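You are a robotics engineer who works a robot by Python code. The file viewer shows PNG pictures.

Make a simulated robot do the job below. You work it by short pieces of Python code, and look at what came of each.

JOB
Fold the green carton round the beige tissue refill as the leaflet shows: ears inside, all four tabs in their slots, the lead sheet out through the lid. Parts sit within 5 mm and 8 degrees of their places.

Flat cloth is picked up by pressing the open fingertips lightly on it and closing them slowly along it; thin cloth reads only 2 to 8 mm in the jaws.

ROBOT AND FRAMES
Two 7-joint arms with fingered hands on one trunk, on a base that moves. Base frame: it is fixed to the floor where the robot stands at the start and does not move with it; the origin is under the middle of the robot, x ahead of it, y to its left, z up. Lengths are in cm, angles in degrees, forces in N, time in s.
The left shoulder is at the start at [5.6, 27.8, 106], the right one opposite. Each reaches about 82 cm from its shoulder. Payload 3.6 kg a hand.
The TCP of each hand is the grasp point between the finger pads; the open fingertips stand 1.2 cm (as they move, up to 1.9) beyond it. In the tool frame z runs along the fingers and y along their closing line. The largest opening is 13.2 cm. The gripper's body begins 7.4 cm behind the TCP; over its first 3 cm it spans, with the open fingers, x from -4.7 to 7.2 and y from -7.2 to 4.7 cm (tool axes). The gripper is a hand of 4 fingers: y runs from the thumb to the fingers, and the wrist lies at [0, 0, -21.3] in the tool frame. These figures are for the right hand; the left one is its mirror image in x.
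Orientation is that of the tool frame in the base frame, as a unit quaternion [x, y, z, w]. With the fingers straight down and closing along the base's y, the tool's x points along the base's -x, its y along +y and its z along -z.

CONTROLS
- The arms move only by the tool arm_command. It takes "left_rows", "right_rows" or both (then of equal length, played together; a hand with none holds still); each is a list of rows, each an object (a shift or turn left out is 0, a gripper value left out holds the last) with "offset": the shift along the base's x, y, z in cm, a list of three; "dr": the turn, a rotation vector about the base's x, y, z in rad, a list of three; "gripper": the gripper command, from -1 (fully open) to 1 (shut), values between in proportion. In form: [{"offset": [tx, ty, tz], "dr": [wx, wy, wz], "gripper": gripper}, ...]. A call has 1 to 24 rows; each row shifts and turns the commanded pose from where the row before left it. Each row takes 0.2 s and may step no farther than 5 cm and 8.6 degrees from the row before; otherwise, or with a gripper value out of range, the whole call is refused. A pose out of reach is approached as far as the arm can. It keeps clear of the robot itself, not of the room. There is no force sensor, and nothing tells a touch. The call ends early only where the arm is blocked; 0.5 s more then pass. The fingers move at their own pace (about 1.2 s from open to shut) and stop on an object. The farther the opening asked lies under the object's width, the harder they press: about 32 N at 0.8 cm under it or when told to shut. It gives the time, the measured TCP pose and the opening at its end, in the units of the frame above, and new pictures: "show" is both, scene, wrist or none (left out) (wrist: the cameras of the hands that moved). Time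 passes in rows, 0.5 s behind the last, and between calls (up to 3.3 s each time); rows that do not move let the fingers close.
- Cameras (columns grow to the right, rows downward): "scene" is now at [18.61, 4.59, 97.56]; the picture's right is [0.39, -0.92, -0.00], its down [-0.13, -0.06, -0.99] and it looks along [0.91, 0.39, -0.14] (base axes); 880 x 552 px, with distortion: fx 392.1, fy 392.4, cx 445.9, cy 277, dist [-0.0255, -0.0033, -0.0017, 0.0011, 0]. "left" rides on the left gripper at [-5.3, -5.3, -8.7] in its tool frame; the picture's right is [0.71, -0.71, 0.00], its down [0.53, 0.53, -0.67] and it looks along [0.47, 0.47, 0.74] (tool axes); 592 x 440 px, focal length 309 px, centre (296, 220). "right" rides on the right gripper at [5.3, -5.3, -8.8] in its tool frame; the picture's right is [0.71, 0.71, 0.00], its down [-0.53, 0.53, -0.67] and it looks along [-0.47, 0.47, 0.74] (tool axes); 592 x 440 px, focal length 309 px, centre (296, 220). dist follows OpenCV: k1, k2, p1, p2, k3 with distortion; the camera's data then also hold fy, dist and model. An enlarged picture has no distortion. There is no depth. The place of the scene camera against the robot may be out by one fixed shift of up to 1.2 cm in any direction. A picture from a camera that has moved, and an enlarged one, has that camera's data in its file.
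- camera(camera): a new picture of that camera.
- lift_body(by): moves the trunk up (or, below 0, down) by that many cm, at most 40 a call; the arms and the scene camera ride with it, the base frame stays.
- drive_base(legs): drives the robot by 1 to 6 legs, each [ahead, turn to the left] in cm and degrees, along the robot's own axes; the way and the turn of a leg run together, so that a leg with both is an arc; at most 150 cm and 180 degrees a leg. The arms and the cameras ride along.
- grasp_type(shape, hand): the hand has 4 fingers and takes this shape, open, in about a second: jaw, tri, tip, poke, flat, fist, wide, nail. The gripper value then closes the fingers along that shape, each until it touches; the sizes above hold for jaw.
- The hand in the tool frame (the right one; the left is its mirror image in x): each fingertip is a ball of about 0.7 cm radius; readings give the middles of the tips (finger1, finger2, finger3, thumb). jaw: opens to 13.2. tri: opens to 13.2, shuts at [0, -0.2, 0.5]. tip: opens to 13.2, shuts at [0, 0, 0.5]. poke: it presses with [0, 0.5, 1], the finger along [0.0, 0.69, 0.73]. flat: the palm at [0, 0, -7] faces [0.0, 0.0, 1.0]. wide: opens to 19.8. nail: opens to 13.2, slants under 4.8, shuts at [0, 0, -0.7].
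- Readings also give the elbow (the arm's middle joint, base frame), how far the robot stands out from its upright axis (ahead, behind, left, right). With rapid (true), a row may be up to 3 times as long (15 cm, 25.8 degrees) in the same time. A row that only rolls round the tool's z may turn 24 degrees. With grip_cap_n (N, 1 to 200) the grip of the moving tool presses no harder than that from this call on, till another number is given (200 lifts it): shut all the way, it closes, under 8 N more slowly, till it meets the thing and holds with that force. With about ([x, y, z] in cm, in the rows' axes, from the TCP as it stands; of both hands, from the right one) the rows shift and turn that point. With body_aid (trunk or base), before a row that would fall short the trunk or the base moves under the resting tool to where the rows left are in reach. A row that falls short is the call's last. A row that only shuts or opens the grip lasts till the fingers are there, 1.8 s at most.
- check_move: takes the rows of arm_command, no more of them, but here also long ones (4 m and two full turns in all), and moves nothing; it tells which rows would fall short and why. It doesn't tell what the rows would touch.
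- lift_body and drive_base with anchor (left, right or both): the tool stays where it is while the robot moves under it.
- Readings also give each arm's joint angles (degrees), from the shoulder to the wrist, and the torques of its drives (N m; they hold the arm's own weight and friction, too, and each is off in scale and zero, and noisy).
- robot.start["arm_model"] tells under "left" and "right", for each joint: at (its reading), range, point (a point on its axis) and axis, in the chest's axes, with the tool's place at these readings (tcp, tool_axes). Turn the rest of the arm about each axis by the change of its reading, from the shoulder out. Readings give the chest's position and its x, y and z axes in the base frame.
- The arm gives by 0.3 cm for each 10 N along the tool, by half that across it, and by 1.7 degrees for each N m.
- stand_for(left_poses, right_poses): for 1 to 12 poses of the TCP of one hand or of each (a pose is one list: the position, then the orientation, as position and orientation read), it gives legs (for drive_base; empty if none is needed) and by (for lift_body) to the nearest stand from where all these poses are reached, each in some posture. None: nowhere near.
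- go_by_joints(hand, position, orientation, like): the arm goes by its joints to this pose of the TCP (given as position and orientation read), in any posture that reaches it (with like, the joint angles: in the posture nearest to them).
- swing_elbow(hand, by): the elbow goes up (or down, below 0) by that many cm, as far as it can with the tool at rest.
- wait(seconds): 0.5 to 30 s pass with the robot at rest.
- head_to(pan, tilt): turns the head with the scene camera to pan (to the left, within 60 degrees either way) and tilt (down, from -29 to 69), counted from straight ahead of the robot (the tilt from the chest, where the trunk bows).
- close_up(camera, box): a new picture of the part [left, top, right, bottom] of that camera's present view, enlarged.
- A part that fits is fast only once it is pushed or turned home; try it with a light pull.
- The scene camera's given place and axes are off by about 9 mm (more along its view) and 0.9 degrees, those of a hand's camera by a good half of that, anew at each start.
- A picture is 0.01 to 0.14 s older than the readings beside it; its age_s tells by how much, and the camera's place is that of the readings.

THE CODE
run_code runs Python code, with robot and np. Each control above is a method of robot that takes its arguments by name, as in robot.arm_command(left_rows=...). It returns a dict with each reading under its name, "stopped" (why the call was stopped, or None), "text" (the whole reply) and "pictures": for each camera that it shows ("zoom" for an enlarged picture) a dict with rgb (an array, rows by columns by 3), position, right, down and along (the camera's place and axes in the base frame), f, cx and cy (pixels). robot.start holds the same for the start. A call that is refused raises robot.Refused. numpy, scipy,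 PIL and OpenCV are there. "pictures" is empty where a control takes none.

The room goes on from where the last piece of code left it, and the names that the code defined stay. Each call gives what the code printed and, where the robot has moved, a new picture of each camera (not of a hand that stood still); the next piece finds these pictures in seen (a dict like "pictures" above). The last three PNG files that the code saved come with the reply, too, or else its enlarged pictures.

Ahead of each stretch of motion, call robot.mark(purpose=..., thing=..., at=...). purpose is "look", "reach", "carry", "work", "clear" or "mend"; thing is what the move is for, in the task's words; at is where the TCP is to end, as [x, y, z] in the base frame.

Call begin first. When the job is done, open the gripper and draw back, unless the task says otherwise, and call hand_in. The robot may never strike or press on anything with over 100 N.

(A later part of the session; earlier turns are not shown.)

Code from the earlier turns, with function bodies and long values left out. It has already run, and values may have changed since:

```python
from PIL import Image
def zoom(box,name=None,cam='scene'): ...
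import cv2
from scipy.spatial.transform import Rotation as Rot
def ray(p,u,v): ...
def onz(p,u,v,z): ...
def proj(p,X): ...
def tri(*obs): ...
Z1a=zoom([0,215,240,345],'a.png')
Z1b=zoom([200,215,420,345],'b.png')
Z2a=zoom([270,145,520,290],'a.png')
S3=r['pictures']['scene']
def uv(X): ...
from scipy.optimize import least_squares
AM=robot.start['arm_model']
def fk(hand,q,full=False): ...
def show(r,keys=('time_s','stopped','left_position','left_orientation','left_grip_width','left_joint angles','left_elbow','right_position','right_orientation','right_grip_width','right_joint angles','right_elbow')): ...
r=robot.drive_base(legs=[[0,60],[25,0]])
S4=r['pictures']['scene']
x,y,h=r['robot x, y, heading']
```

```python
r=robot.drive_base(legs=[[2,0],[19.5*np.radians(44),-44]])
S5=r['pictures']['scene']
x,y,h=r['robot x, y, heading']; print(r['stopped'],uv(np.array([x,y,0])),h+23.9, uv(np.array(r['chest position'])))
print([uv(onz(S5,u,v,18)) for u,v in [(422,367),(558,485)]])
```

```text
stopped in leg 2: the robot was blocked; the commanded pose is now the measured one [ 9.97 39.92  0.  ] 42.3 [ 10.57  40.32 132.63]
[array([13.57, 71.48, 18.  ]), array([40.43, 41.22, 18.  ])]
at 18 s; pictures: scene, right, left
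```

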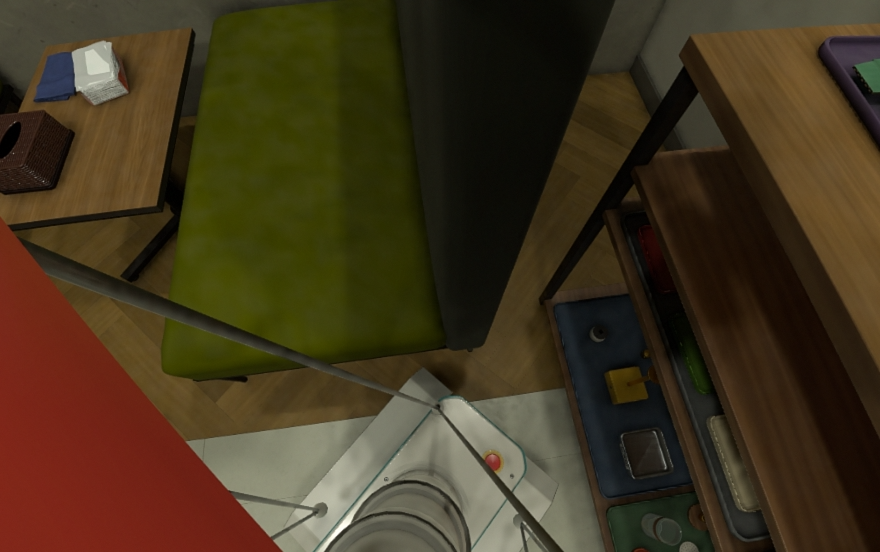

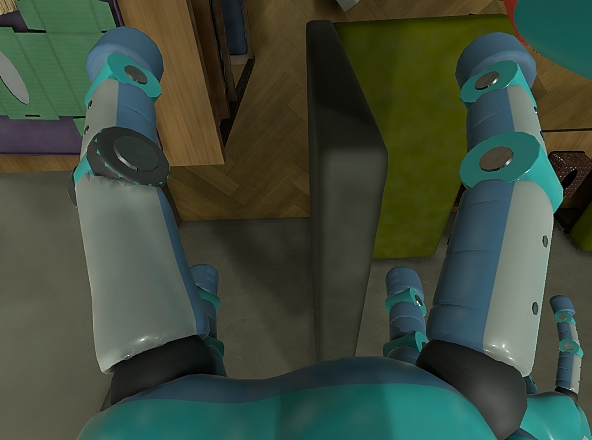

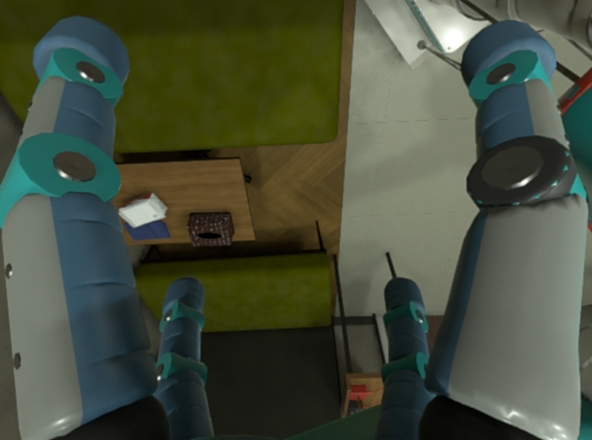

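```python
robot.mark(purpose='reach',thing='green carton',at=[83,50,133])
r=robot.drive_base(legs=[[0,-19.3],[16.3,-23]])
S6=r['pictures']['scene']
x,y,h=r['robot x, y, heading']; print(r['stopped'],uv(np.array([x,y,0])),h+23.9, uv(np.array(r['chest position'])))
print([uv(onz(S6,u,v,18)) for u,v in [(422,367),(558,485)]])
```

```text
None [26.09 45.44  0.  ] 0.5 [ 26.06  45.53 132.64]
[array([49.53, 66.67, 18.  ]), array([49.33, 26.19, 18.  ])]
at 21 s; pictures: scene, right, left
```

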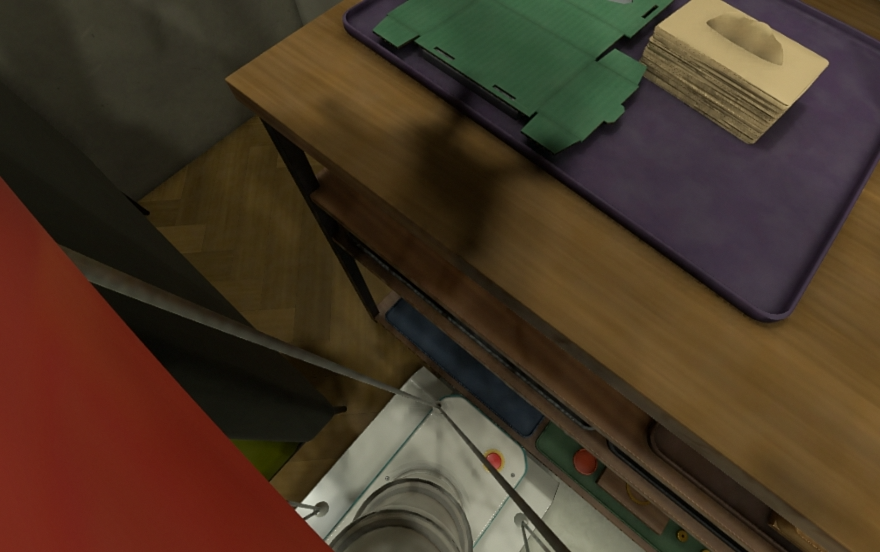

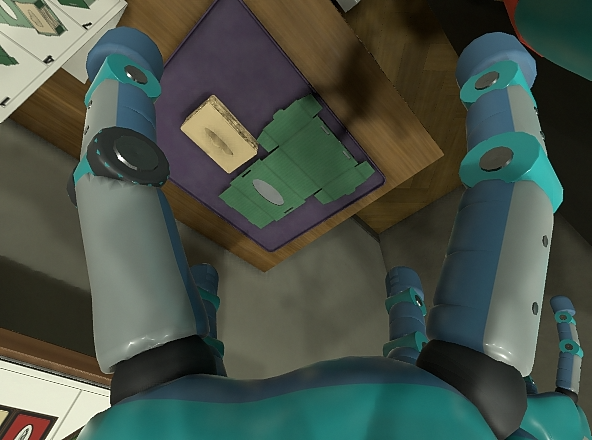

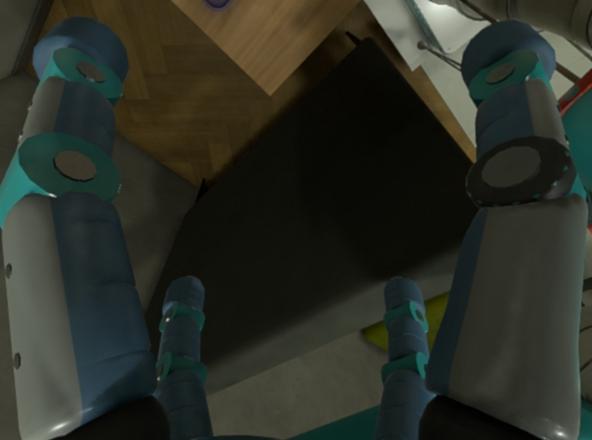

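```python
R6=seen['right']
robot.mark(purpose='look',thing='green carton',at=[83,50,133])
r=robot.head_to(pan=30,tilt=40)
S7=r['pictures']['scene']
print(r['text'])
Z7=zoom([270,170,600,377],'a.png')
ZR7=zoom([170,80,390,243],'b.png','right')
```

```text
time_s: 22.4
left_position: [84.12, 49.27, 132.64]
left_orientation: [0.205, 0.979, 0.001, 0.0]
left_grip_width: 13.18
left_shape: jaw
left_fingertips: [[-7.22, -0.03, 0.51], [-0.03, 7.26, 0.53], [7.34, 0.01, 0.55], [-0.09, -7.32, 0.53]]
left_joint angles: [71.3, 84.0, -28.5, 122.2, -60.0, 115.5, -25.7]
left_joint torques: [8.35, 5.24, 4.76, -1.91, 0.05, 0.02, 0.11]
left_elbow: [80.66, 74.63, 140.36]
right_position: [69.13, 20.03, 141.04]
right_orientation: [0.205, 0.979, 0.0, -0.001]
right_grip_width: 13.22
right_shape: jaw
right_fingertips: [[7.21, -0.01, 0.57], [-0.03, 7.17, 0.48], [-7.23, 0.01, 0.47], [0.06, -7.29, 0.49]]
right_joint angles: [112.5, 23.5, -45.9, 90.6, 116.3, -115.4, 12.9]
right_joint torques: [11.36, 4.45, 4.45, -2.58, 0.08, -0.06, -0.03]
right_elbow: [61.58, -4.29, 148.97]
trunk travel left (down, up): [-60.3, 7.3]
robot x, y, heading: [42.26, 30.98, -23.4]
stands out: [39.1, 26.1, 62.3, 34.1]
chest position: [42.51, 30.99, 132.64]
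chest axes: [[0.9156, -0.402, -0.0023], [0.402, 0.9157, -0.0001], [0.0022, -0.0008, 1.0]]
head pan, tilt: [30.0, 40.1]
at 22 s; pictures: scene, a.png, b.png
```

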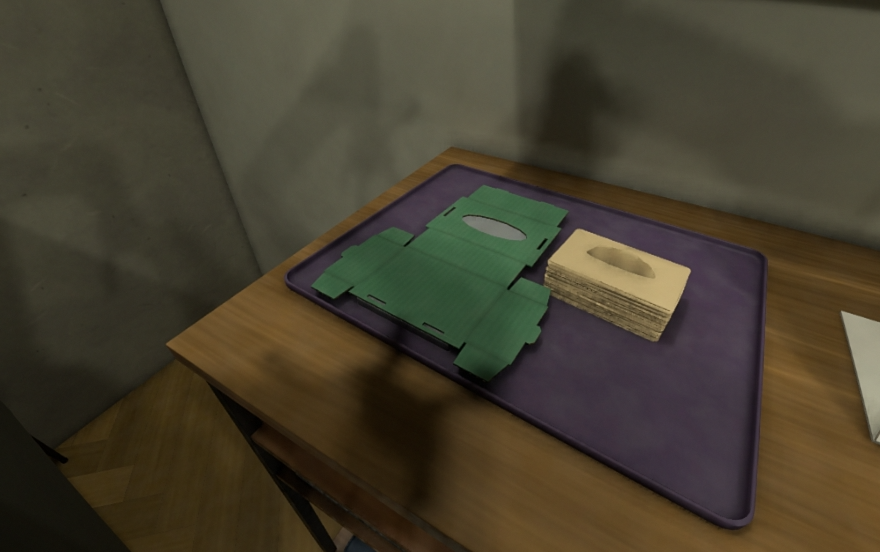

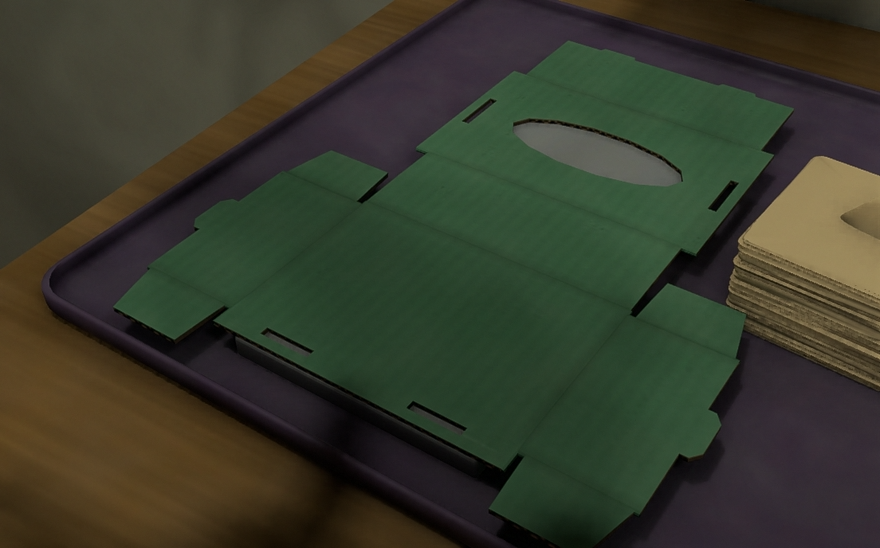

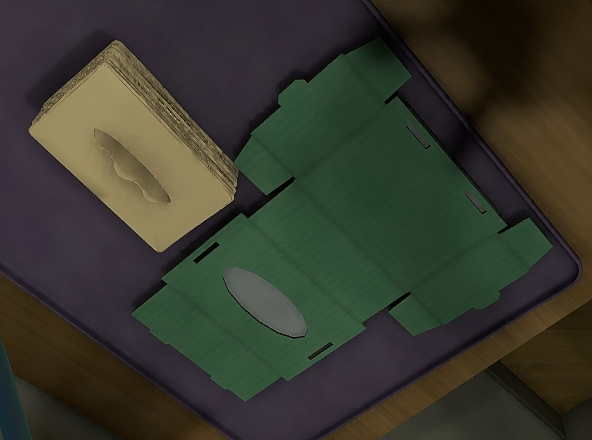

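```python
pairs=dict(bFL=((214,321),(499,232)),bFR=((503,467),(398,97)),lidBL=((416,149),(368,322)),lidBR=((693,254),(243,212)),lidTR=((774,154),(161,277)),lidTL=((516,71),(287,380)),fwL=((570,40),(246,401)),fwR=((795,109),(131,315)),earFLo=((113,307),(553,245)),earFRi=((489,509),(411,76)),earBRi=((668,283),(267,195)),earBLo=((332,151),(413,336)))
for n,(a,b) in pairs.items():
    X,e=tri((Z7,*a),(ZR7,*b)); print(n,X,e,onz(Z7,*a,88.9),onz(ZR7,*b,88.9))
print(tri((Z7,214,321),(Z2a,153,238),(Z1a,295,257)),tri((Z7,503,467),(Z2a,322,303),(Z1a,537,272)))
```

```text
bFL [92.85 44.3  87.95] [0.18, 0.18] [91.9  44.04 88.9 ] [92.36 43.69 88.9 ]
bFR [84.32 30.63 89.83] [0.04, 0.04] [85.06 30.64 88.9 ] [84.68 30.89 88.9 ]
lidBL [104.32  36.72  90.38] [0.13, 0.13] [106.67  37.25  88.9 ] [105.33  37.06  88.9 ]
lidBR [97.97 22.86 89.68] [0.05, 0.05] [99.02 22.74 88.9 ] [98.41 22.88 88.9 ]
lidTR [106.75  18.13  89.8 ] [0.13, 0.13] [108.29  17.91  88.9 ] [107.34  18.03  88.9 ]
lidTL [114.1   32.28  89.87] [0.1, 0.1] [115.97  32.49  88.9 ] [114.9   32.42  88.9 ]
fwL [118.    29.3   90.09] [0.05, 0.05] [120.4   29.36  88.9 ] [119.09  29.5   88.9 ]
fwR [111.88  16.47  89.66] [0.02, 0.02] [113.24  16.16  88.9 ] [112.5   16.44  88.9 ]
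earFLo [91.4  48.24 89.75] [0.03, 0.03] [92.31 48.83 88.9 ] [91.82 48.64 88.9 ]
earFRi [82.68 30.98 89.41] [0.03, 0.03] [83.05 30.98 88.9 ] [82.87 31.13 88.9 ]
earBRi [95.68 24.15 89.76] [0.0, 0.0] [96.72 24.   88.9 ] [96.17 24.25 88.9 ]
earBLo [104.8   41.39  89.66] [0.05, 0.05] [105.97  41.76  88.9 ] [105.33  41.64  88.9 ]
(array([91.9 , 43.98, 88.97]), [0.06, 0.04, 0.05]) (array([85.13, 30.62, 88.8 ]), [0.03, 0.07, 0.05])
at 22 s; pictures: none, as the robot has not moved
```

```python
def setframe(O,ang):
    global CO,CR
    CO=np.array(O,float); CR=Rot.from_euler('z',ang,degrees=True).as_matrix()
def W(c): return CO+np.array(c,float)@CR.T
def Cc(X): return (np.array(X,float)-CO)@CR
A=onz(Z7,214,321,88.9);B=onz(Z7,503,467,88.9);F1=onz(Z7,570,40,88.9);F2=onz(Z7,795,109,88.9)
d=(F1+F2-A-B)/2; ang=np.degrees(np.arctan2(d[1],d[0])); print(ang,np.degrees(np.arctan2(*(A-B)[[1,0]]))-90)
setframe([*((A+B)/2)[:2],88.9],ang)
def rect(p,z=0,ar=(-4,34),br=(-15,15),s=28,grid=True,gain=1.6):
    H=int((ar[1]-ar[0])*s);Wd=int((br[1]-br[0])*s)
    jj,ii=np.meshgrid(np.arange(Wd),np.arange(H))
    P=np.c_[ar[1]-ii.ravel()/s,br[1]-jj.ravel()/s,np.full(ii.size,z)]
    q=projf(p,W(P)).astype(np.float32).reshape(H,Wd,2)
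    im=cv2.remap(p['rgb'],q[...,0],q[...,1],cv2.INTER_CUBIC)
    im=np.clip(im.astype(float)*gain,0,255).astype(np.uint8)
    if grid:
        for a in range(int(np.ceil(ar[0])),int(ar[1])+1):
            y=int((ar[1]-a)*s); cv2.line(im,(0,y),(10,y),(255,255,0),1); cv2.putText(im,str(a),(12,y+4),0,0.35,(255,255,0),1)
            for b in range(int(np.ceil(br[0])),int(br[1])+1):
                im[min(y,H-1),min(int((br[1]-b)*s),Wd-1)]=255
        for b in range(int(np.ceil(br[0])),int(br[1])+1):
            x=int((br[1]-b)*s); cv2.line(im,(x,0),(x,10),(255,255,0),1); cv2.putText(im,str(b),(x-6,22),0,0.35,(255,255,0),1)
    return im
def projf(p,X):
    X=np.atleast_2d(np.array(X,float))-p['position']
    z=X@p['along']; x=X@p['right']/z; y=X@p['down']/z
    if p.get('dist') is not None:
        k1,k2,p1,p2,k3=p['dist']; r2=x*x+y*y; s=1+k1*r2+k2*r2**2+k3*r2**3
        x,y=x*s+2*p1*x*y+p2*(r2+2*x*x),y*s+p1*(r2+2*y*y)+2*p2*x*y
    return np.c_[p['f']*x+p['cx'],p.get('fy',p['f'])*y+p['cy']]
def save(im,n): Image.fromarray(im).save(n)
save(rect(Z7),'a.png'); save(rect(ZR7),'b.png')
Z7r=zoom([525,215,715,345],'c.png')
```

```text
-27.229017977777318 -27.028461835169765
at 22 s; pictures: a.png, b.png, c.png
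```

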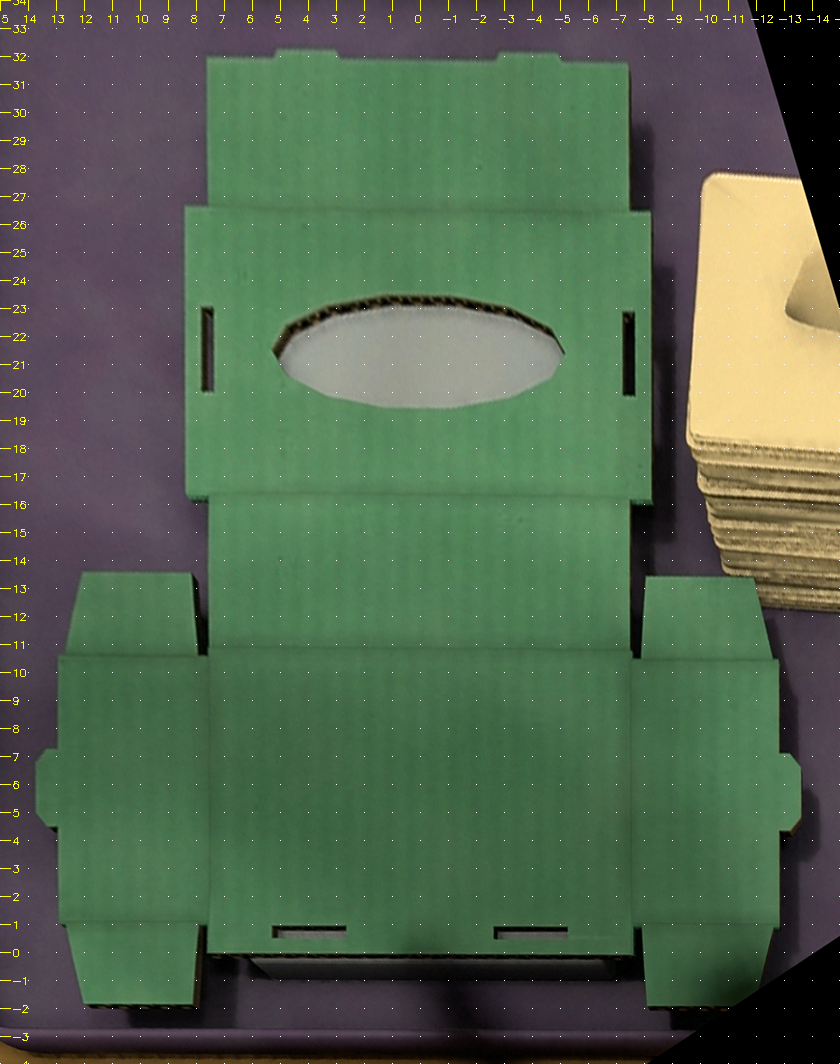

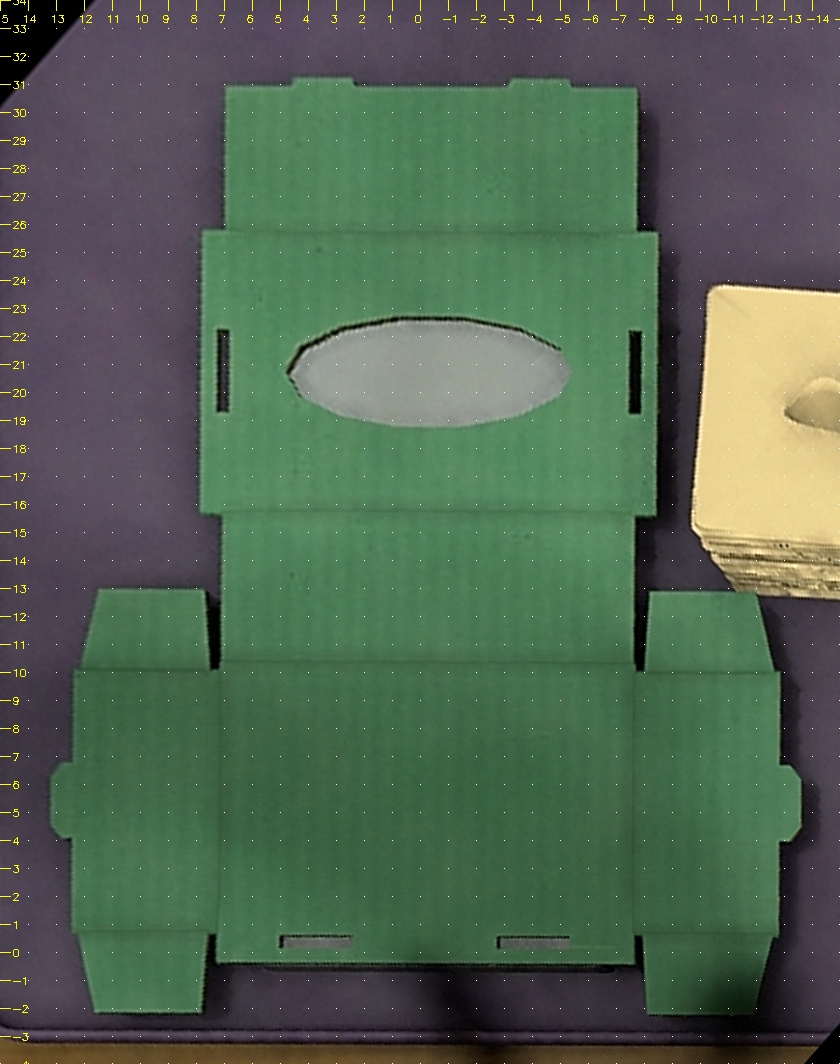

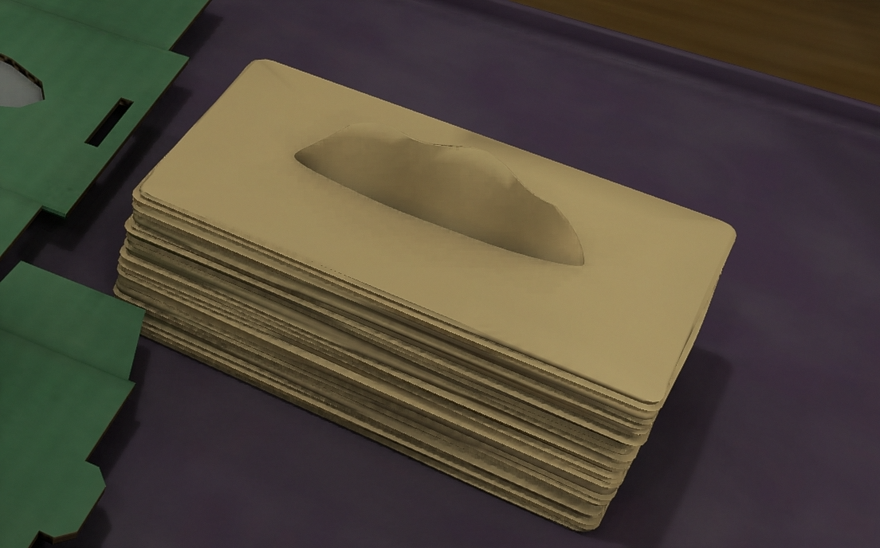

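```python
from scipy.spatial.transform import Slerp
cs=[(137,193),(258,56),(742,226),(660,408)]
for z in (92.2,):
    P=np.array([Cc(onz(Z7r,u,v,z)) for u,v in cs]); print(P,P.mean(0))
    P=np.array([Cc(onz(ZR7,u,v,z)) for u,v in [(236,199),(161,254),(27,131),(104,62)]]); print(P,P.mean(0))
print('bottom',[Cc(onz(Z7r,u,v,87.3)) for u,v in [(111,293),(593,535)]])
print(Cc(tri((Z7r,660,405),(Z2a,708,244),(Z1b,382,168))[0]),Cc(tri((Z7r,594,532),(Z2a,705,320),(Z1b,385,278))[0]))
last=r
def Rm(zdir,ydir):
    z=np.array(zdir,float);z/=np.linalg.norm(z);y=np.array(ydir,float);y-=z*(y@z);y/=np.linalg.norm(y)
    return np.c_[np.cross(y,z),y,z]
def ori(yaw,ta=0,tb=0):
    "carton frame: tool y points to angle yaw (0=+a, 90=+b); fingers lean toward +a by ta, toward +b by tb (deg)"
    R0=Rm([0,0,-1],[np.cos(np.radians(yaw)),np.sin(np.radians(yaw)),0])
    return Rot.from_rotvec(np.radians([tb,-ta,0])).as_matrix()@R0
def meas(h,r=None):
    r=r or last
    return Cc(r[h+'_position']),CR.T@Rot.from_quat(r[h+'_orientation']).as_matrix()
def tips(h,r=None):
    r=r or last; p,R=meas(h,r); return p+np.array(r[h+'_fingertips'])@R.T
def ik(h,p,R,q0=None,w=0.002):
    C=np.array(last['chest axes']).T; pc=C.T@(W(p)-last['chest position']); Rc=C.T@CR@R
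    rg=np.array(AM[h]['range']); q0=np.clip(np.array(last[h+'_joint angles'] if q0 is None else q0,float),rg[:,0]+.1,rg[:,1]-.1)
    def f(q):
        a,b=fk(h,q); return np.r_[a-pc,30*Rot.from_matrix(b@Rc.T).as_rotvec(),w*(q-q0)]
    s=least_squares(f,q0,bounds=(rg[:,0],rg[:,1])); e=f(s.x)
    el=Cc(C@fk(h,s.x,True)[2][3]+last['chest position'])
    return s.x,round(np.linalg.norm(e[:3]),2),round(np.degrees(np.linalg.norm(e[3:6])/30),1),el
cmd={h:[np.array(last[h+'_position'],float),Rot.from_quat(last[h+'_orientation']).as_matrix()] for h in('left','right')}
grip={'left':-1,'right':-1}
def cur(h): return Cc(cmd[h][0]),CR.T@cmd[h][1]
def plan(h,wps,step=4.5,dstep=8.2):
    "wps: (pos,R[,grip[,n]]) in carton frame -> list of (pos,R,grip) per row"
    p0,R0=cur(h); g0=grip[h]; out=[]
    for w in wps:
        p=p0 if w[0] is None else np.array(w[0],float); R=R0 if w[1] is None else w[1]
        g=w[2] if len(w)>2 and w[2] is not None else g0
        rv=Rot.from_matrix(R@R0.T).as_rotvec()
        n=max(1,int(np.ceil(np.linalg.norm(p-p0)/step-1e-6)),int(np.ceil(np.degrees(np.linalg.norm(rv))/dstep-1e-6)),w[3] if len(w)>3 else 1)
        for i in range(1,n+1):
            s=i/n; out.append((p0+(p-p0)*s,Rot.from_rotvec(rv*s).as_matrix()@R0,g0+(g-g0)*s))
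        p0,R0,g0=p,R,g
    return out
def torows(h,pl):
    p0,R0=cur(h); rows=[]
    for p,R,g in pl:
        rows.append(dict(offset=(CR@(p-p0)).tolist(),dr=(CR@Rot.from_matrix(R@R0.T).as_rotvec()).tolist(),gripper=float(np.clip(g,-1,1)))); p0,R0=p,R
    return rows
def chk(**pl):
    for h,v in pl.items():
        r=robot.check_move(**{h+'_rows':torows(h,v)}); print(h,r['text'])
def rep(hs=('left','right')):
    for h in hs:
        p,R=meas(h); pc,Rc=cur(h)
        print(h,'tcp',p,'err',p-pc,'rot',np.degrees(Rot.from_matrix(R@Rc.T).as_rotvec()),'w',last[h+'_grip_width'],'\n   q',last[h+'_joint angles'],'elbow',Cc(last[h+'_elbow']),'tq',last[h+'_joint torques'])
def resync(h): cmd[h]=[np.array(last[h+'_position'],float),Rot.from_quat(last[h+'_orientation']).as_matrix()]
def run(left=None,right=None,show=None,**kw):
    global last
    pl={h:list(v) for h,v in(('left',left),('right',right)) if v}
    n=max(len(v) for v in pl.values())
    for v in pl.values(): v+= [v[-1]]*(n-len(v))
    for i in range(0,n,24):
        a={h+'_rows':torows(h,v[i:i+24]) for h,v in pl.items()}
        if show and i+24>=n: a['show']=show
        last=robot.arm_command(**a,**kw)
        for h,v in pl.items():
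            p,R,g=v[i:i+24][-1]; cmd[h]=[W(p),CR@R]; grip[h]=g
        if last['stopped']:
            print('STOPPED',last['stopped'])
            for h in pl: resync(h)
            break
    rep(pl.keys()); return last
def mark(purpose,thing,at): robot.mark(purpose=purpose,thing=thing,at=[round(float(x),1) for x in W(at)])
rep()
q=last['left_joint angles']
for yaw in (90,45,0,-45,-90):
    o=ik('left',[17,-16.8,1.5],ori(yaw,7,0),q); q=o[0]; print(yaw,o)
q=last['left_joint angles']
for yaw in (90,135,180,225,270):
    o=ik('left',[17,-16.8,1.5],ori(yaw,7,0),q); q=o[0]; print(yaw,o)
```

```text
[[ 13.97 -10.84   3.3 ]
 [ 22.44 -11.29   3.3 ]
 [ 21.51 -24.82   3.3 ]
 [ 12.98 -24.23   3.3 ]] [ 17.73 -17.8    3.3 ]
[[ 13.41 -10.66   3.3 ]
 [ 21.68 -11.2    3.3 ]
 [ 20.84 -24.71   3.3 ]
 [ 12.53 -24.14   3.3 ]] [ 17.12 -17.67   3.3 ]
bottom [array([ 15.36, -10.33,  -1.6 ]), array([ 13.38, -24.28,  -1.6 ])]
[ 13.72 -24.4    3.09] [ 13.72 -24.37  -1.59]
left tcp [-9.34  8.61 43.74] err [0. 0. 0.] rot [0. 0. 0.] w 13.18 
   q [71.3, 84.0, -28.5, 122.2, -60.0, 115.5, -25.7] elbow [-24.02  29.58  51.46] tq [8.35, 5.24, 4.76, -1.91, 0.05, 0.02, 0.11]
right tcp [ -9.29 -24.25  52.14] err [0. 0. 0.] rot [0. 0. 0.] w 13.22 
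   q [112.5, 23.5, -45.9, 90.6, 116.3, -115.4, 12.9] elbow [ -4.87 -49.33  60.07] tq [11.36, 4.45, 4.45, -2.58, 0.08, -0.06, -0.03]
90 (array([  66.84,    9.14,  -74.24,   42.55, -112.61,   67.45,  -45.42]), np.float64(0.0), np.float64(0.0), array([-7.45, -0.36, 32.12]))
45 (array([  68.  ,    9.44,  -77.4 ,   42.55, -109.56,   66.17,  -89.9 ]), np.float64(0.0), np.float64(0.0), array([-7.24, -0.37, 32.59]))
0 (array([  69.03,    9.65,  -80.16,   42.56, -106.89,   65.04, -134.49]), np.float64(0.0), np.float64(0.0), array([-7.06, -0.39, 33.01]))
-45 (array([  77.28,   12.21, -101.01,   49.25,  -90.19,   55.23, -172.  ]), np.float64(0.74), np.float64(1.5), array([-5.75, -0.  , 36.68]))
-90 (array([  99.7 ,    6.04, -144.33,   75.79,  -90.18,   17.64, -172.  ]), np.float64(4.31), np.float64(12.6), array([-5.09, -5.23, 46.44]))
90 (array([  66.84,    9.14,  -74.24,   42.55, -112.61,   67.45,  -45.42]), np.float64(0.0), np.float64(0.0), array([-7.45, -0.36, 32.12]))
135 (array([  65.34,    8.6 ,  -70.08,   42.46, -116.58,   69.07,   -1.26]), np.float64(0.0), np.float64(0.0), array([-7.74, -0.42, 31.5 ]))
180 (array([  63.68,    7.87,  -65.34,   42.4 , -121.12,   70.85,   42.68]), np.float64(0.0), np.float64(0.0), array([-8.09, -0.54, 30.82]))
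225 (array([  61.88,    6.88,  -60.  ,   42.32, -126.24,   72.76,   86.32]), np.float64(0.0), np.float64(0.0), array([-8.5 , -0.75, 30.07]))
270 (array([  59.98,    5.58,  -54.05,   42.23, -131.97,   74.74,  129.63]), np.float64(0.0), np.float64(0.0), array([-8.97, -1.09, 29.29]))
at 22 s; pictures: none, as the robot has not moved
```

```python
mark('reach','beige tissue refill',[17.3,-17.7,1.5])
last=robot.grasp_type(shape='wide',hand='left')
print(last['left_fingertips'],last['left_grip_width'])
pl=plan('left',[([0,0,30],ori(180,5,0)),([11,-11.5,17],ori(266.4,7,0))])
print(len(pl)); chk(left=pl)
```

```text
[[-10.12, -0.01, -1.47], [-0.09, 10.07, -1.48], [10.08, -0.1, -1.5], [0.01, -10.26, -1.61]] 19.74
22
left every row is in reach
left fingertips at the last pose, as now bent (base frame): [[84.3, 27.3, 106.4], [87.7, 13.5, 107.6], [101.5, 17.0, 108.9], [98.1, 31.0, 108.0]]
at 23 s; pictures: scene, left
```

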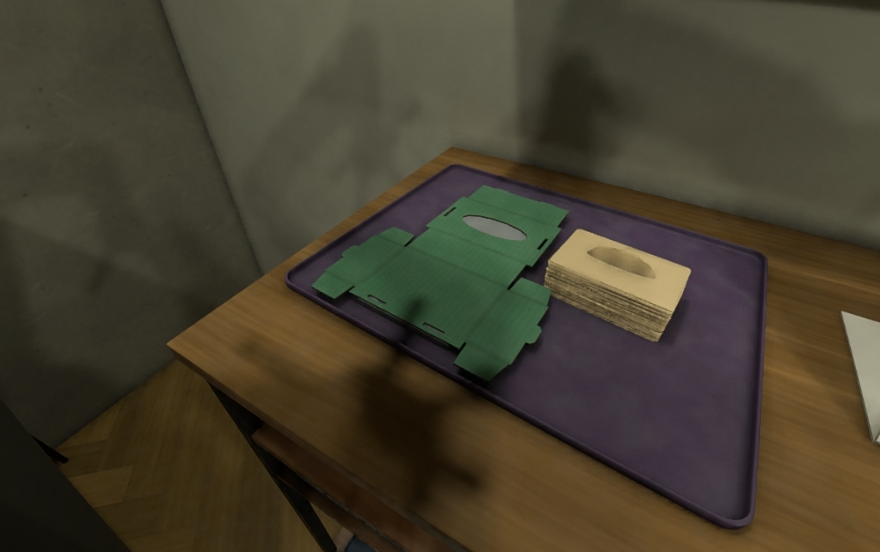

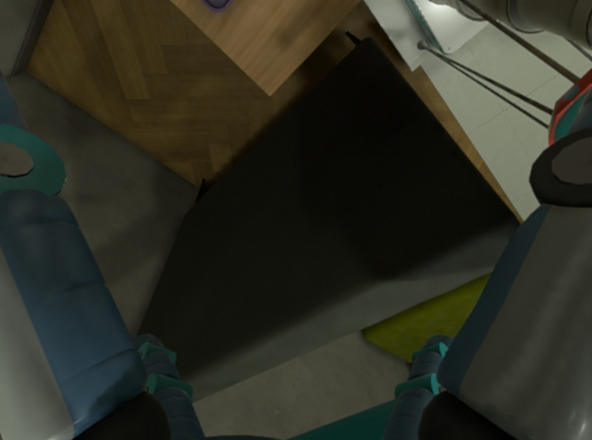

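```python
pl=plan('left',[([0,0,30],ori(180,5,0)),([10,-10.5,15],ori(266.4,7,0))])
r=run(left=pl,show='both')
S8=r['pictures']['scene'];L8=r['pictures']['left']; r8=r
print(tips('left'))
def over(p,pts,name=None,s=1,col=(255,0,0),rad=None):
    im=cv2.resize(p['rgb'],None,fx=s,fy=s,interpolation=cv2.INTER_CUBIC).copy()
    for X in np.atleast_2d(pts):
        u,v=projf(p,W(X))[0]; u=(u+.5)*s-.5; v=(v+.5)*s-.5
        cv2.drawMarker(im,(int(round(u)),int(round(v))),col,0,7,1)
        if rad: cv2.circle(im,(int(round(u)),int(round(v))),int(rad*s*p['f']/((W(X)-p['position'])@p['along'])),col,1)
    if name: save(im,name)
    return im
over(S8,tips('left'),'a.png',1.5,rad=0.7)
```

```text
left tcp [  9.84 -10.36  15.33] err [-0.16  0.14  0.33] rot [ 0.14  0.23 -0.19] w 19.73 
   q [67.6, 37.2, -65.9, 92.9, -110.2, 87.2, 149.2] elbow [-8.63 13.98 37.39] tq [15.04, 4.89, 5.99, 1.21, 0.04, 0.09, 0.13]
[[ -0.44  -9.72  15.77]
 [  8.91 -20.57  16.86]
 [ 19.74 -11.13  18.22]
 [ 10.31   0.15  17.25]]
at 29 s; pictures: scene, left, a.png
```

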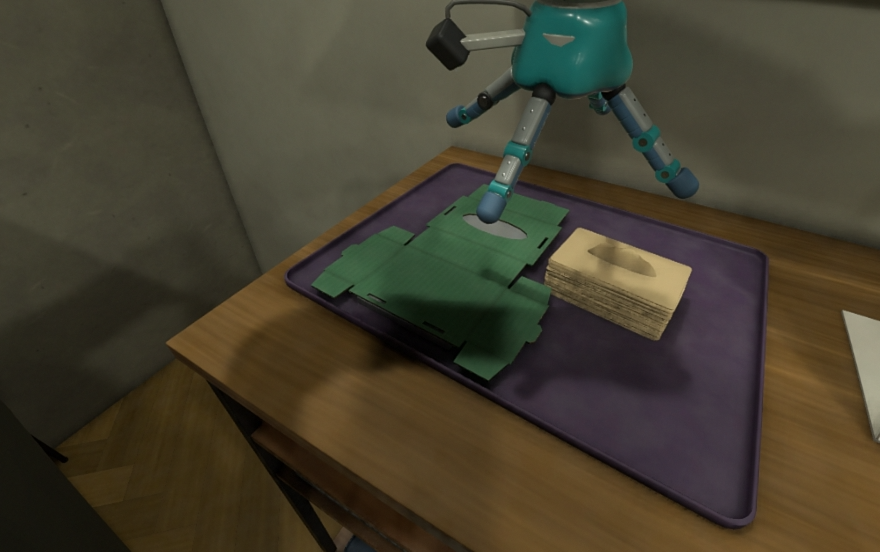

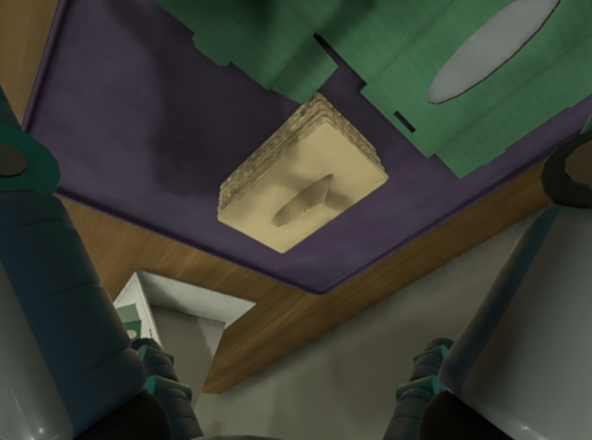

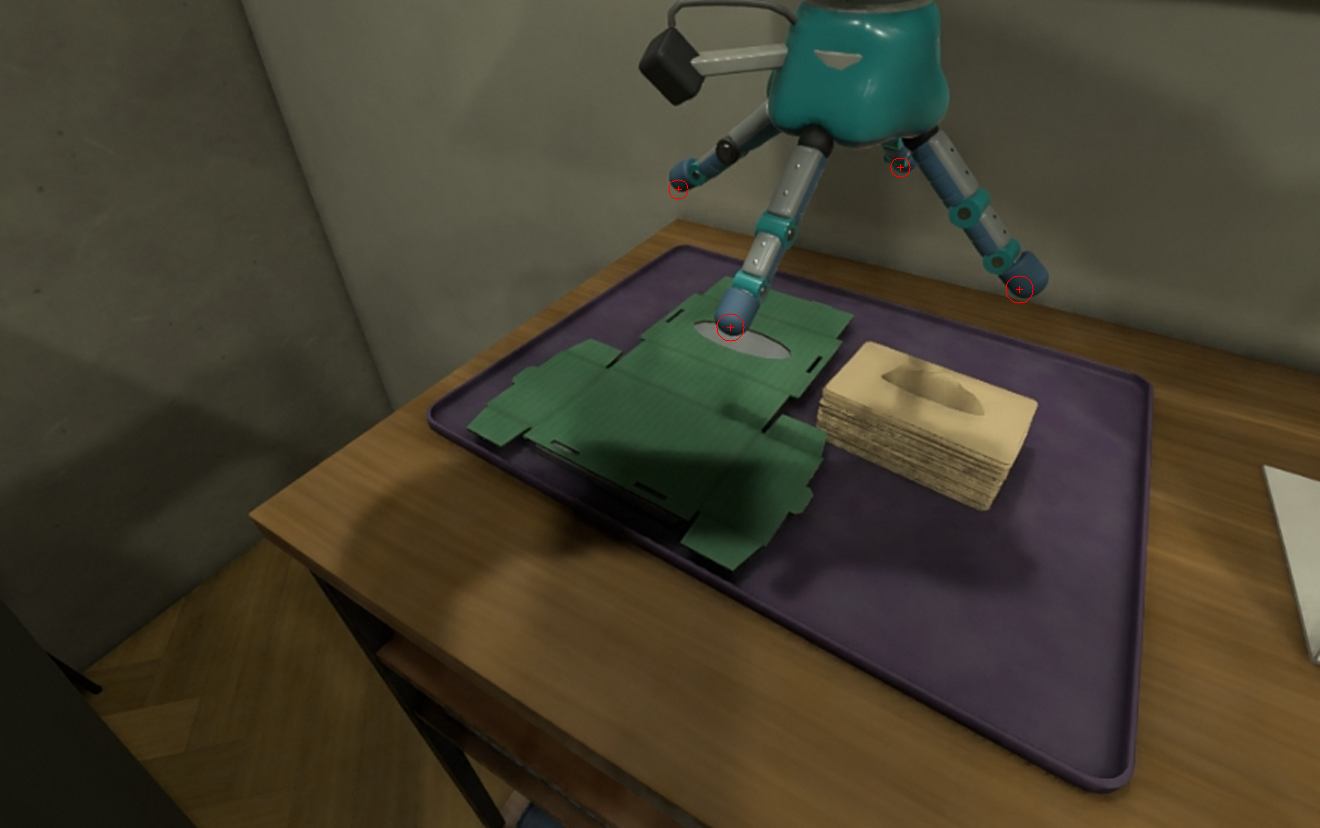

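```python
r8=robot.camera(camera='scene'); print([k for k in r8.keys()])
if 'left_position' in r8: last=r8; rep(['left'])
Z8=zoom([430,70,720,252]); over(Z8,tips('left'),'a.png',1.5,rad=0.7)
ZL8=zoom([180,0,560,283],None,'left'); save(cv2.resize(ZL8['rgb'],None,fx=2,fy=2,interpolation=cv2.INTER_CUBIC),'b.png')
print(ZL8['rgb'].shape)
```

```text
['stopped', 'text', 'taken', 'pictures']
(440, 592, 3)
at 29 s; pictures: a.png, b.png
```

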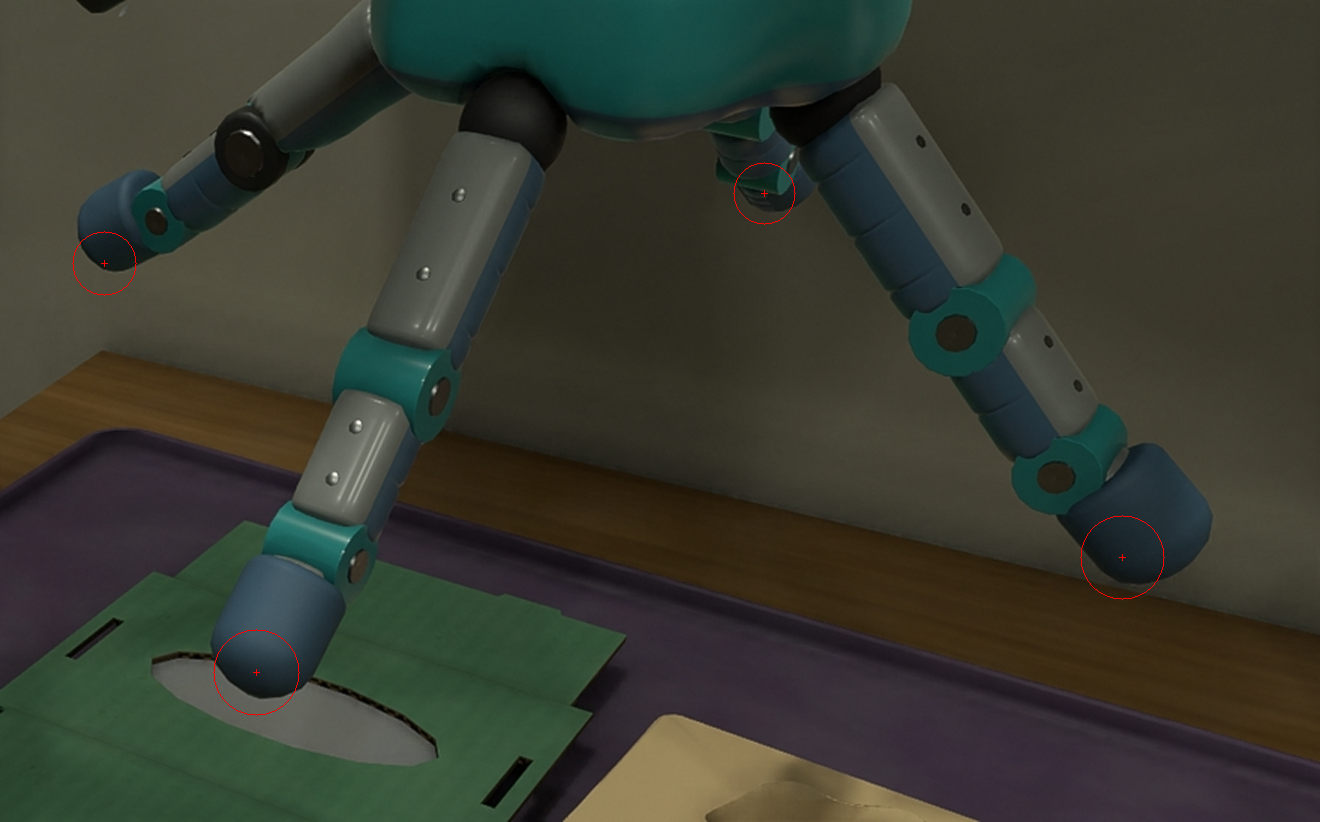

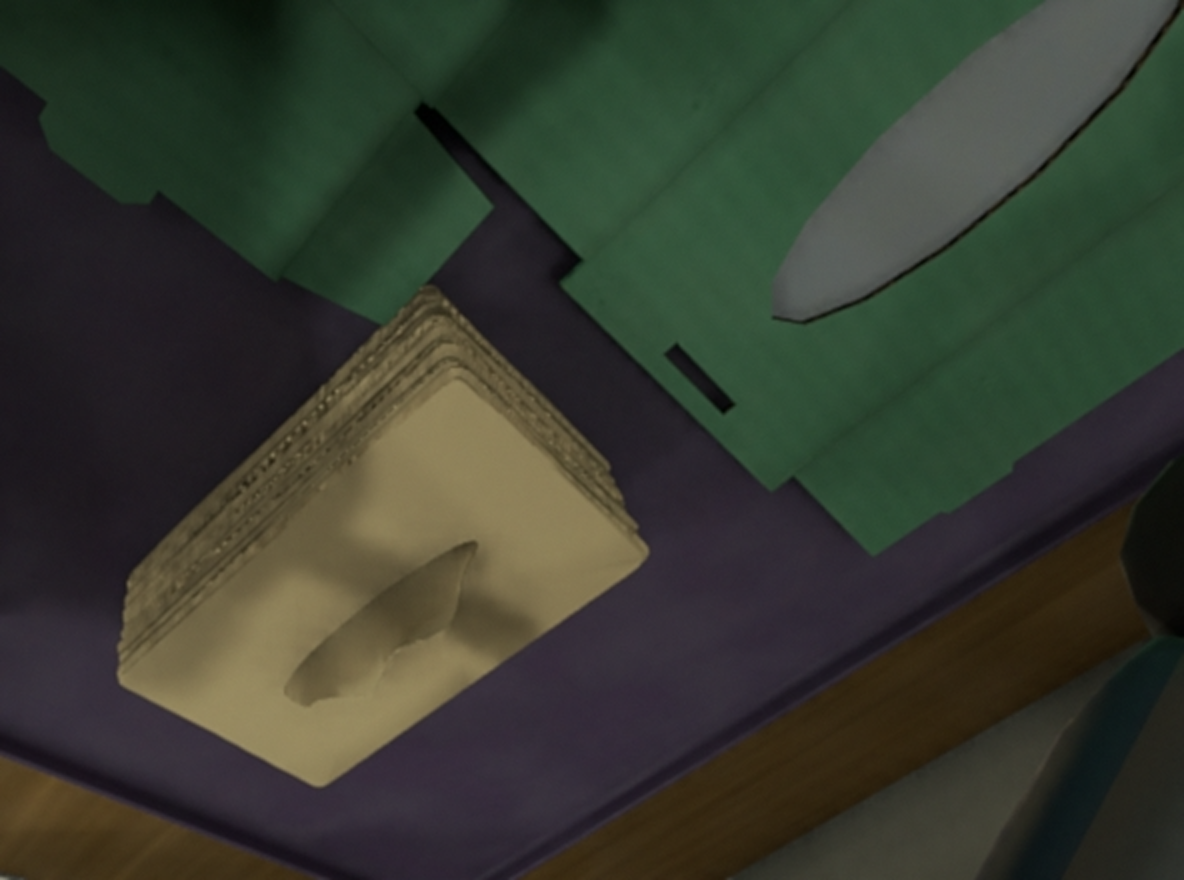

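```python
CAL={'scene':np.zeros(6),'left':np.zeros(6),'right':np.zeros(6)}
def fix(p,cam,c=None):
    "corrected camera; zooms carry the same axes as their camera"
    c=CAL[cam] if c is None else c
    M=np.c_[p['right'],p['down'],p['along']]
    q=dict(p); M2=M@Rot.from_rotvec(np.radians(c[3:])).as_matrix()
    q['position']=p['position']+M@c[:3]; q['right'],q['down'],q['along']=M2.T; return q
print(Z7['along'],S7['along'],Z7['cx'],Z7['f'])
h=lambda *a:[( (u+.5)/s-.5,(v+.5)/s-.5) for u,v,s in [a]][0]
# carton points: name -> (param a, param b, sign)
OB=[]
def ob(p,cam,d,s=1):
    for k,(u,v) in d.items(): OB.append((p,cam,k,((u+.5)/s-.5,(v+.5)/s-.5)))
ob(Z7,'scene',dict(bFL=(214,321),bFR=(503,467),lidBR=(693,252),lidBL=(416,148),lidTR=(774,154),lidTL=(516,71),fwL=(570,40),fwR=(795,109),earFLo=(113,307),earFRi=(489,509),earBRi=(668,283),earBLo=(332,151),earBRo=(746,315),earBLi=(387,173),earFLi=(175,339)))
ob(ZR7,'right',dict(bFR=(398,97),lidBR=(243,212),lidBL=(368,322),lidTR=(161,277),lidTL=(287,380),fwL=(246,401),fwR=(131,315),earFLo=(553,245),earFRi=(411,76),earBRi=(267,195),earBLo=(413,336),earBLi=(388,312),earFLi=(529,217),r1=(236,199),r2=(161,254),r3=(27,131)))
ob(ZL8,'left',dict(earBRi=(494,208),lidBR=(560,284),lidTR=(773,491),fwR=(874,556),r2=(655,555),r3=(318,793),r4=(110,679),r1=(455,371)),2)
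ob(Z7r,'scene',dict(r1=(135,193),r2=(257,55),r3=(742,226),r4=(660,408),lidTR=(188,56),earBRi=(19,261),earBRo=(146,311)))
OT=[(Z8,'scene',W(t),((u+.5)/1.5-.5,(v+.5)/1.5-.5),5.) for t,(u,v) in zip(tips('left'),[(262,655),(1137,541),(773,181),(116,239)])]
def model(x):
    O=x[:3];R=Rot.from_euler('z',x[3],degrees=True).as_matrix()
    hb,a1,a2,a3,hl,ef,eb,ei,eo=x[4:13]
    P=dict(bFL=(0,hb),bFR=(0,-hb),lidBR=(a1,-hl),lidBL=(a1,hl),lidTR=(a2,-hl),lidTL=(a2,hl),fwL=(a3,hb),fwR=(a3,-hb),earFLo=(ef,eo),earFLi=(ef,ei),earFRi=(ef,-ei),earBRi=(eb,-ei),earBLi=(eb,ei),earBLo=(eb,eo),earBRo=(eb,-eo))
    P={k:O+R@np.array([*v,0]) for k,v in P.items()}
    ra,rb,rz,ry,ha,hb2=x[13:19]; R2_=Rot.from_euler('z',ry,degrees=True).as_matrix()
    for k,(sa,sb) in dict(r1=(-1,1),r2=(1,1),r3=(1,-1),r4=(-1,-1)).items(): P[k]=O+R@(np.array([ra,rb,rz])+R2_@np.array([sa*ha,sb*hb2,0]))
    return P
def res(x):
    P=model(x); c=dict(scene=x[19:25],left=x[25:31],right=x[31:37]); e=[]
    for p,cam,k,uv_ in OB: e+=list((projf(fix(p,cam,c[cam]),P[k])[0]-uv_)/(3. if k[0]=='r' else 1.2))
    for p,cam,X,uv_,s in OT: e+=list((projf(fix(p,cam,c[cam]),X)[0]-uv_)/s)
    return np.r_[e,x[19:22]/.7,x[22:25]/.6,x[25:28]/.3,x[28:31]/.35,x[31:34]/.3,x[34:37]/.35]
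x0=np.r_[CO,-27.2,7.5,16,26.2,31.5,8.3,-1.85,13.4,8,12,17.5,-17.7,3.2,-3.6,4.2,6.8,np.zeros(18)]
s=least_squares(res,x0); x=s.x; print(s.cost,len(s.fun)); print(x[:4],x[4:13],x[13:19],x[19:].reshape(3,6),sep='\n')
print(np.sqrt(np.diag(np.linalg.inv(s.jac.T@s.jac)))[[0,1,2,3,13,14,15]])
print([(OB[i//2][1:3],round(v,1)) for i,v in enumerate(s.fun[:2*len(OB)]) if abs(v)>2], s.fun[2*len(OB):])
```

```text
[ 0.76  0.08 -0.64] [ 0.76  0.08 -0.64] 469.8 1031.4
24.69915475513979 118
[ 88.63  37.32  88.39 -27.24]
[ 7.47 16.13 26.55 31.84  8.18 -1.86 13.44  8.05 11.91]
[ 17.81 -17.74   3.36  -3.74   4.27   6.8 ]
[[-0.18  0.07  0.45 -0.26  0.26 -0.21]
 [-0.32  0.02  0.04 -0.06 -0.12  0.02]
 [-0.13  0.   -0.29 -0.27 -0.13 -0.3 ]]
[0.27 0.13 0.27 0.23 0.19 0.15 0.12]
[(('right', 'lidBL'), np.float64(3.6))] [ 0.29  0.17  0.6   0.26  0.4  -0.75 -1.18  0.47 -0.26  0.1   0.64 -0.44
  0.44 -0.35 -1.08  0.07  0.13 -0.18 -0.35  0.06 -0.44  0.01 -0.98 -0.78
 -0.38 -0.86]
at 29 s; pictures: none, as the robot has not moved
```

```python
CAL=dict(scene=x[19:25],left=x[25:31],right=x[31:37]); setframe(x[:3],x[3])
Rg=ori(266.3,7,0)
mark('reach','beige tissue refill',[17.7,-17.74,2.0])
pl=plan('left',[([15.5,-15.8,11],Rg,-0.95),([17.7,-17.74,7],Rg,-0.85),([17.7,-17.74,2.0],Rg,-0.8,3)])
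r=run(left=pl,show='both',grip_cap_n=12)
print(tips('left'))
def look(box=None,c=None,half=14,name='a.png',pts=None,rad=0.7,cam='scene',gain=1.5,s=1.5):
    if box is None:
        p=robot.camera(camera=cam)['pictures'][cam]; pf=fix(p,cam); u,v=projf(pf,W(c))[0]; w=half*p['f']/np.linalg.norm(W(c)-pf['position'])
        H,Wd=p['rgb'].shape[:2]; hh=w*H/Wd
        box=[max(0,u-w),max(0,v-hh),min(Wd,u+w),min(H,v+hh)]
    z=fix(zoom(box,None,cam),cam); z2=dict(z); z2['rgb']=np.clip(z['rgb']*float(gain),0,255).astype(np.uint8)
    over(z2,pts if pts is not None else np.zeros((0,3)),name,s,rad=rad); return z
z=look(c=[17.7,-17.7,3],pts=tips('left'))
```

```text
left tcp [ 17.72 -17.75   2.28] err [ 0.02 -0.01  0.28] rot [-0.19  0.05  0.01] w 18.55 
   q [67.6, 6.1, -71.0, 37.3, -113.9, 68.3, 127.8] elbow [-7.92 -2.18 32.82] tq [15.11, 3.33, 3.35, 1.52, -0.1, -0.01, 0.17]
[[  7.87 -17.12   2.17]
 [ 16.92 -27.55   3.28]
 [ 27.28 -18.41   4.54]
 [ 18.17  -8.08   3.43]]
at 31 s; pictures: scene, left, a.png
```

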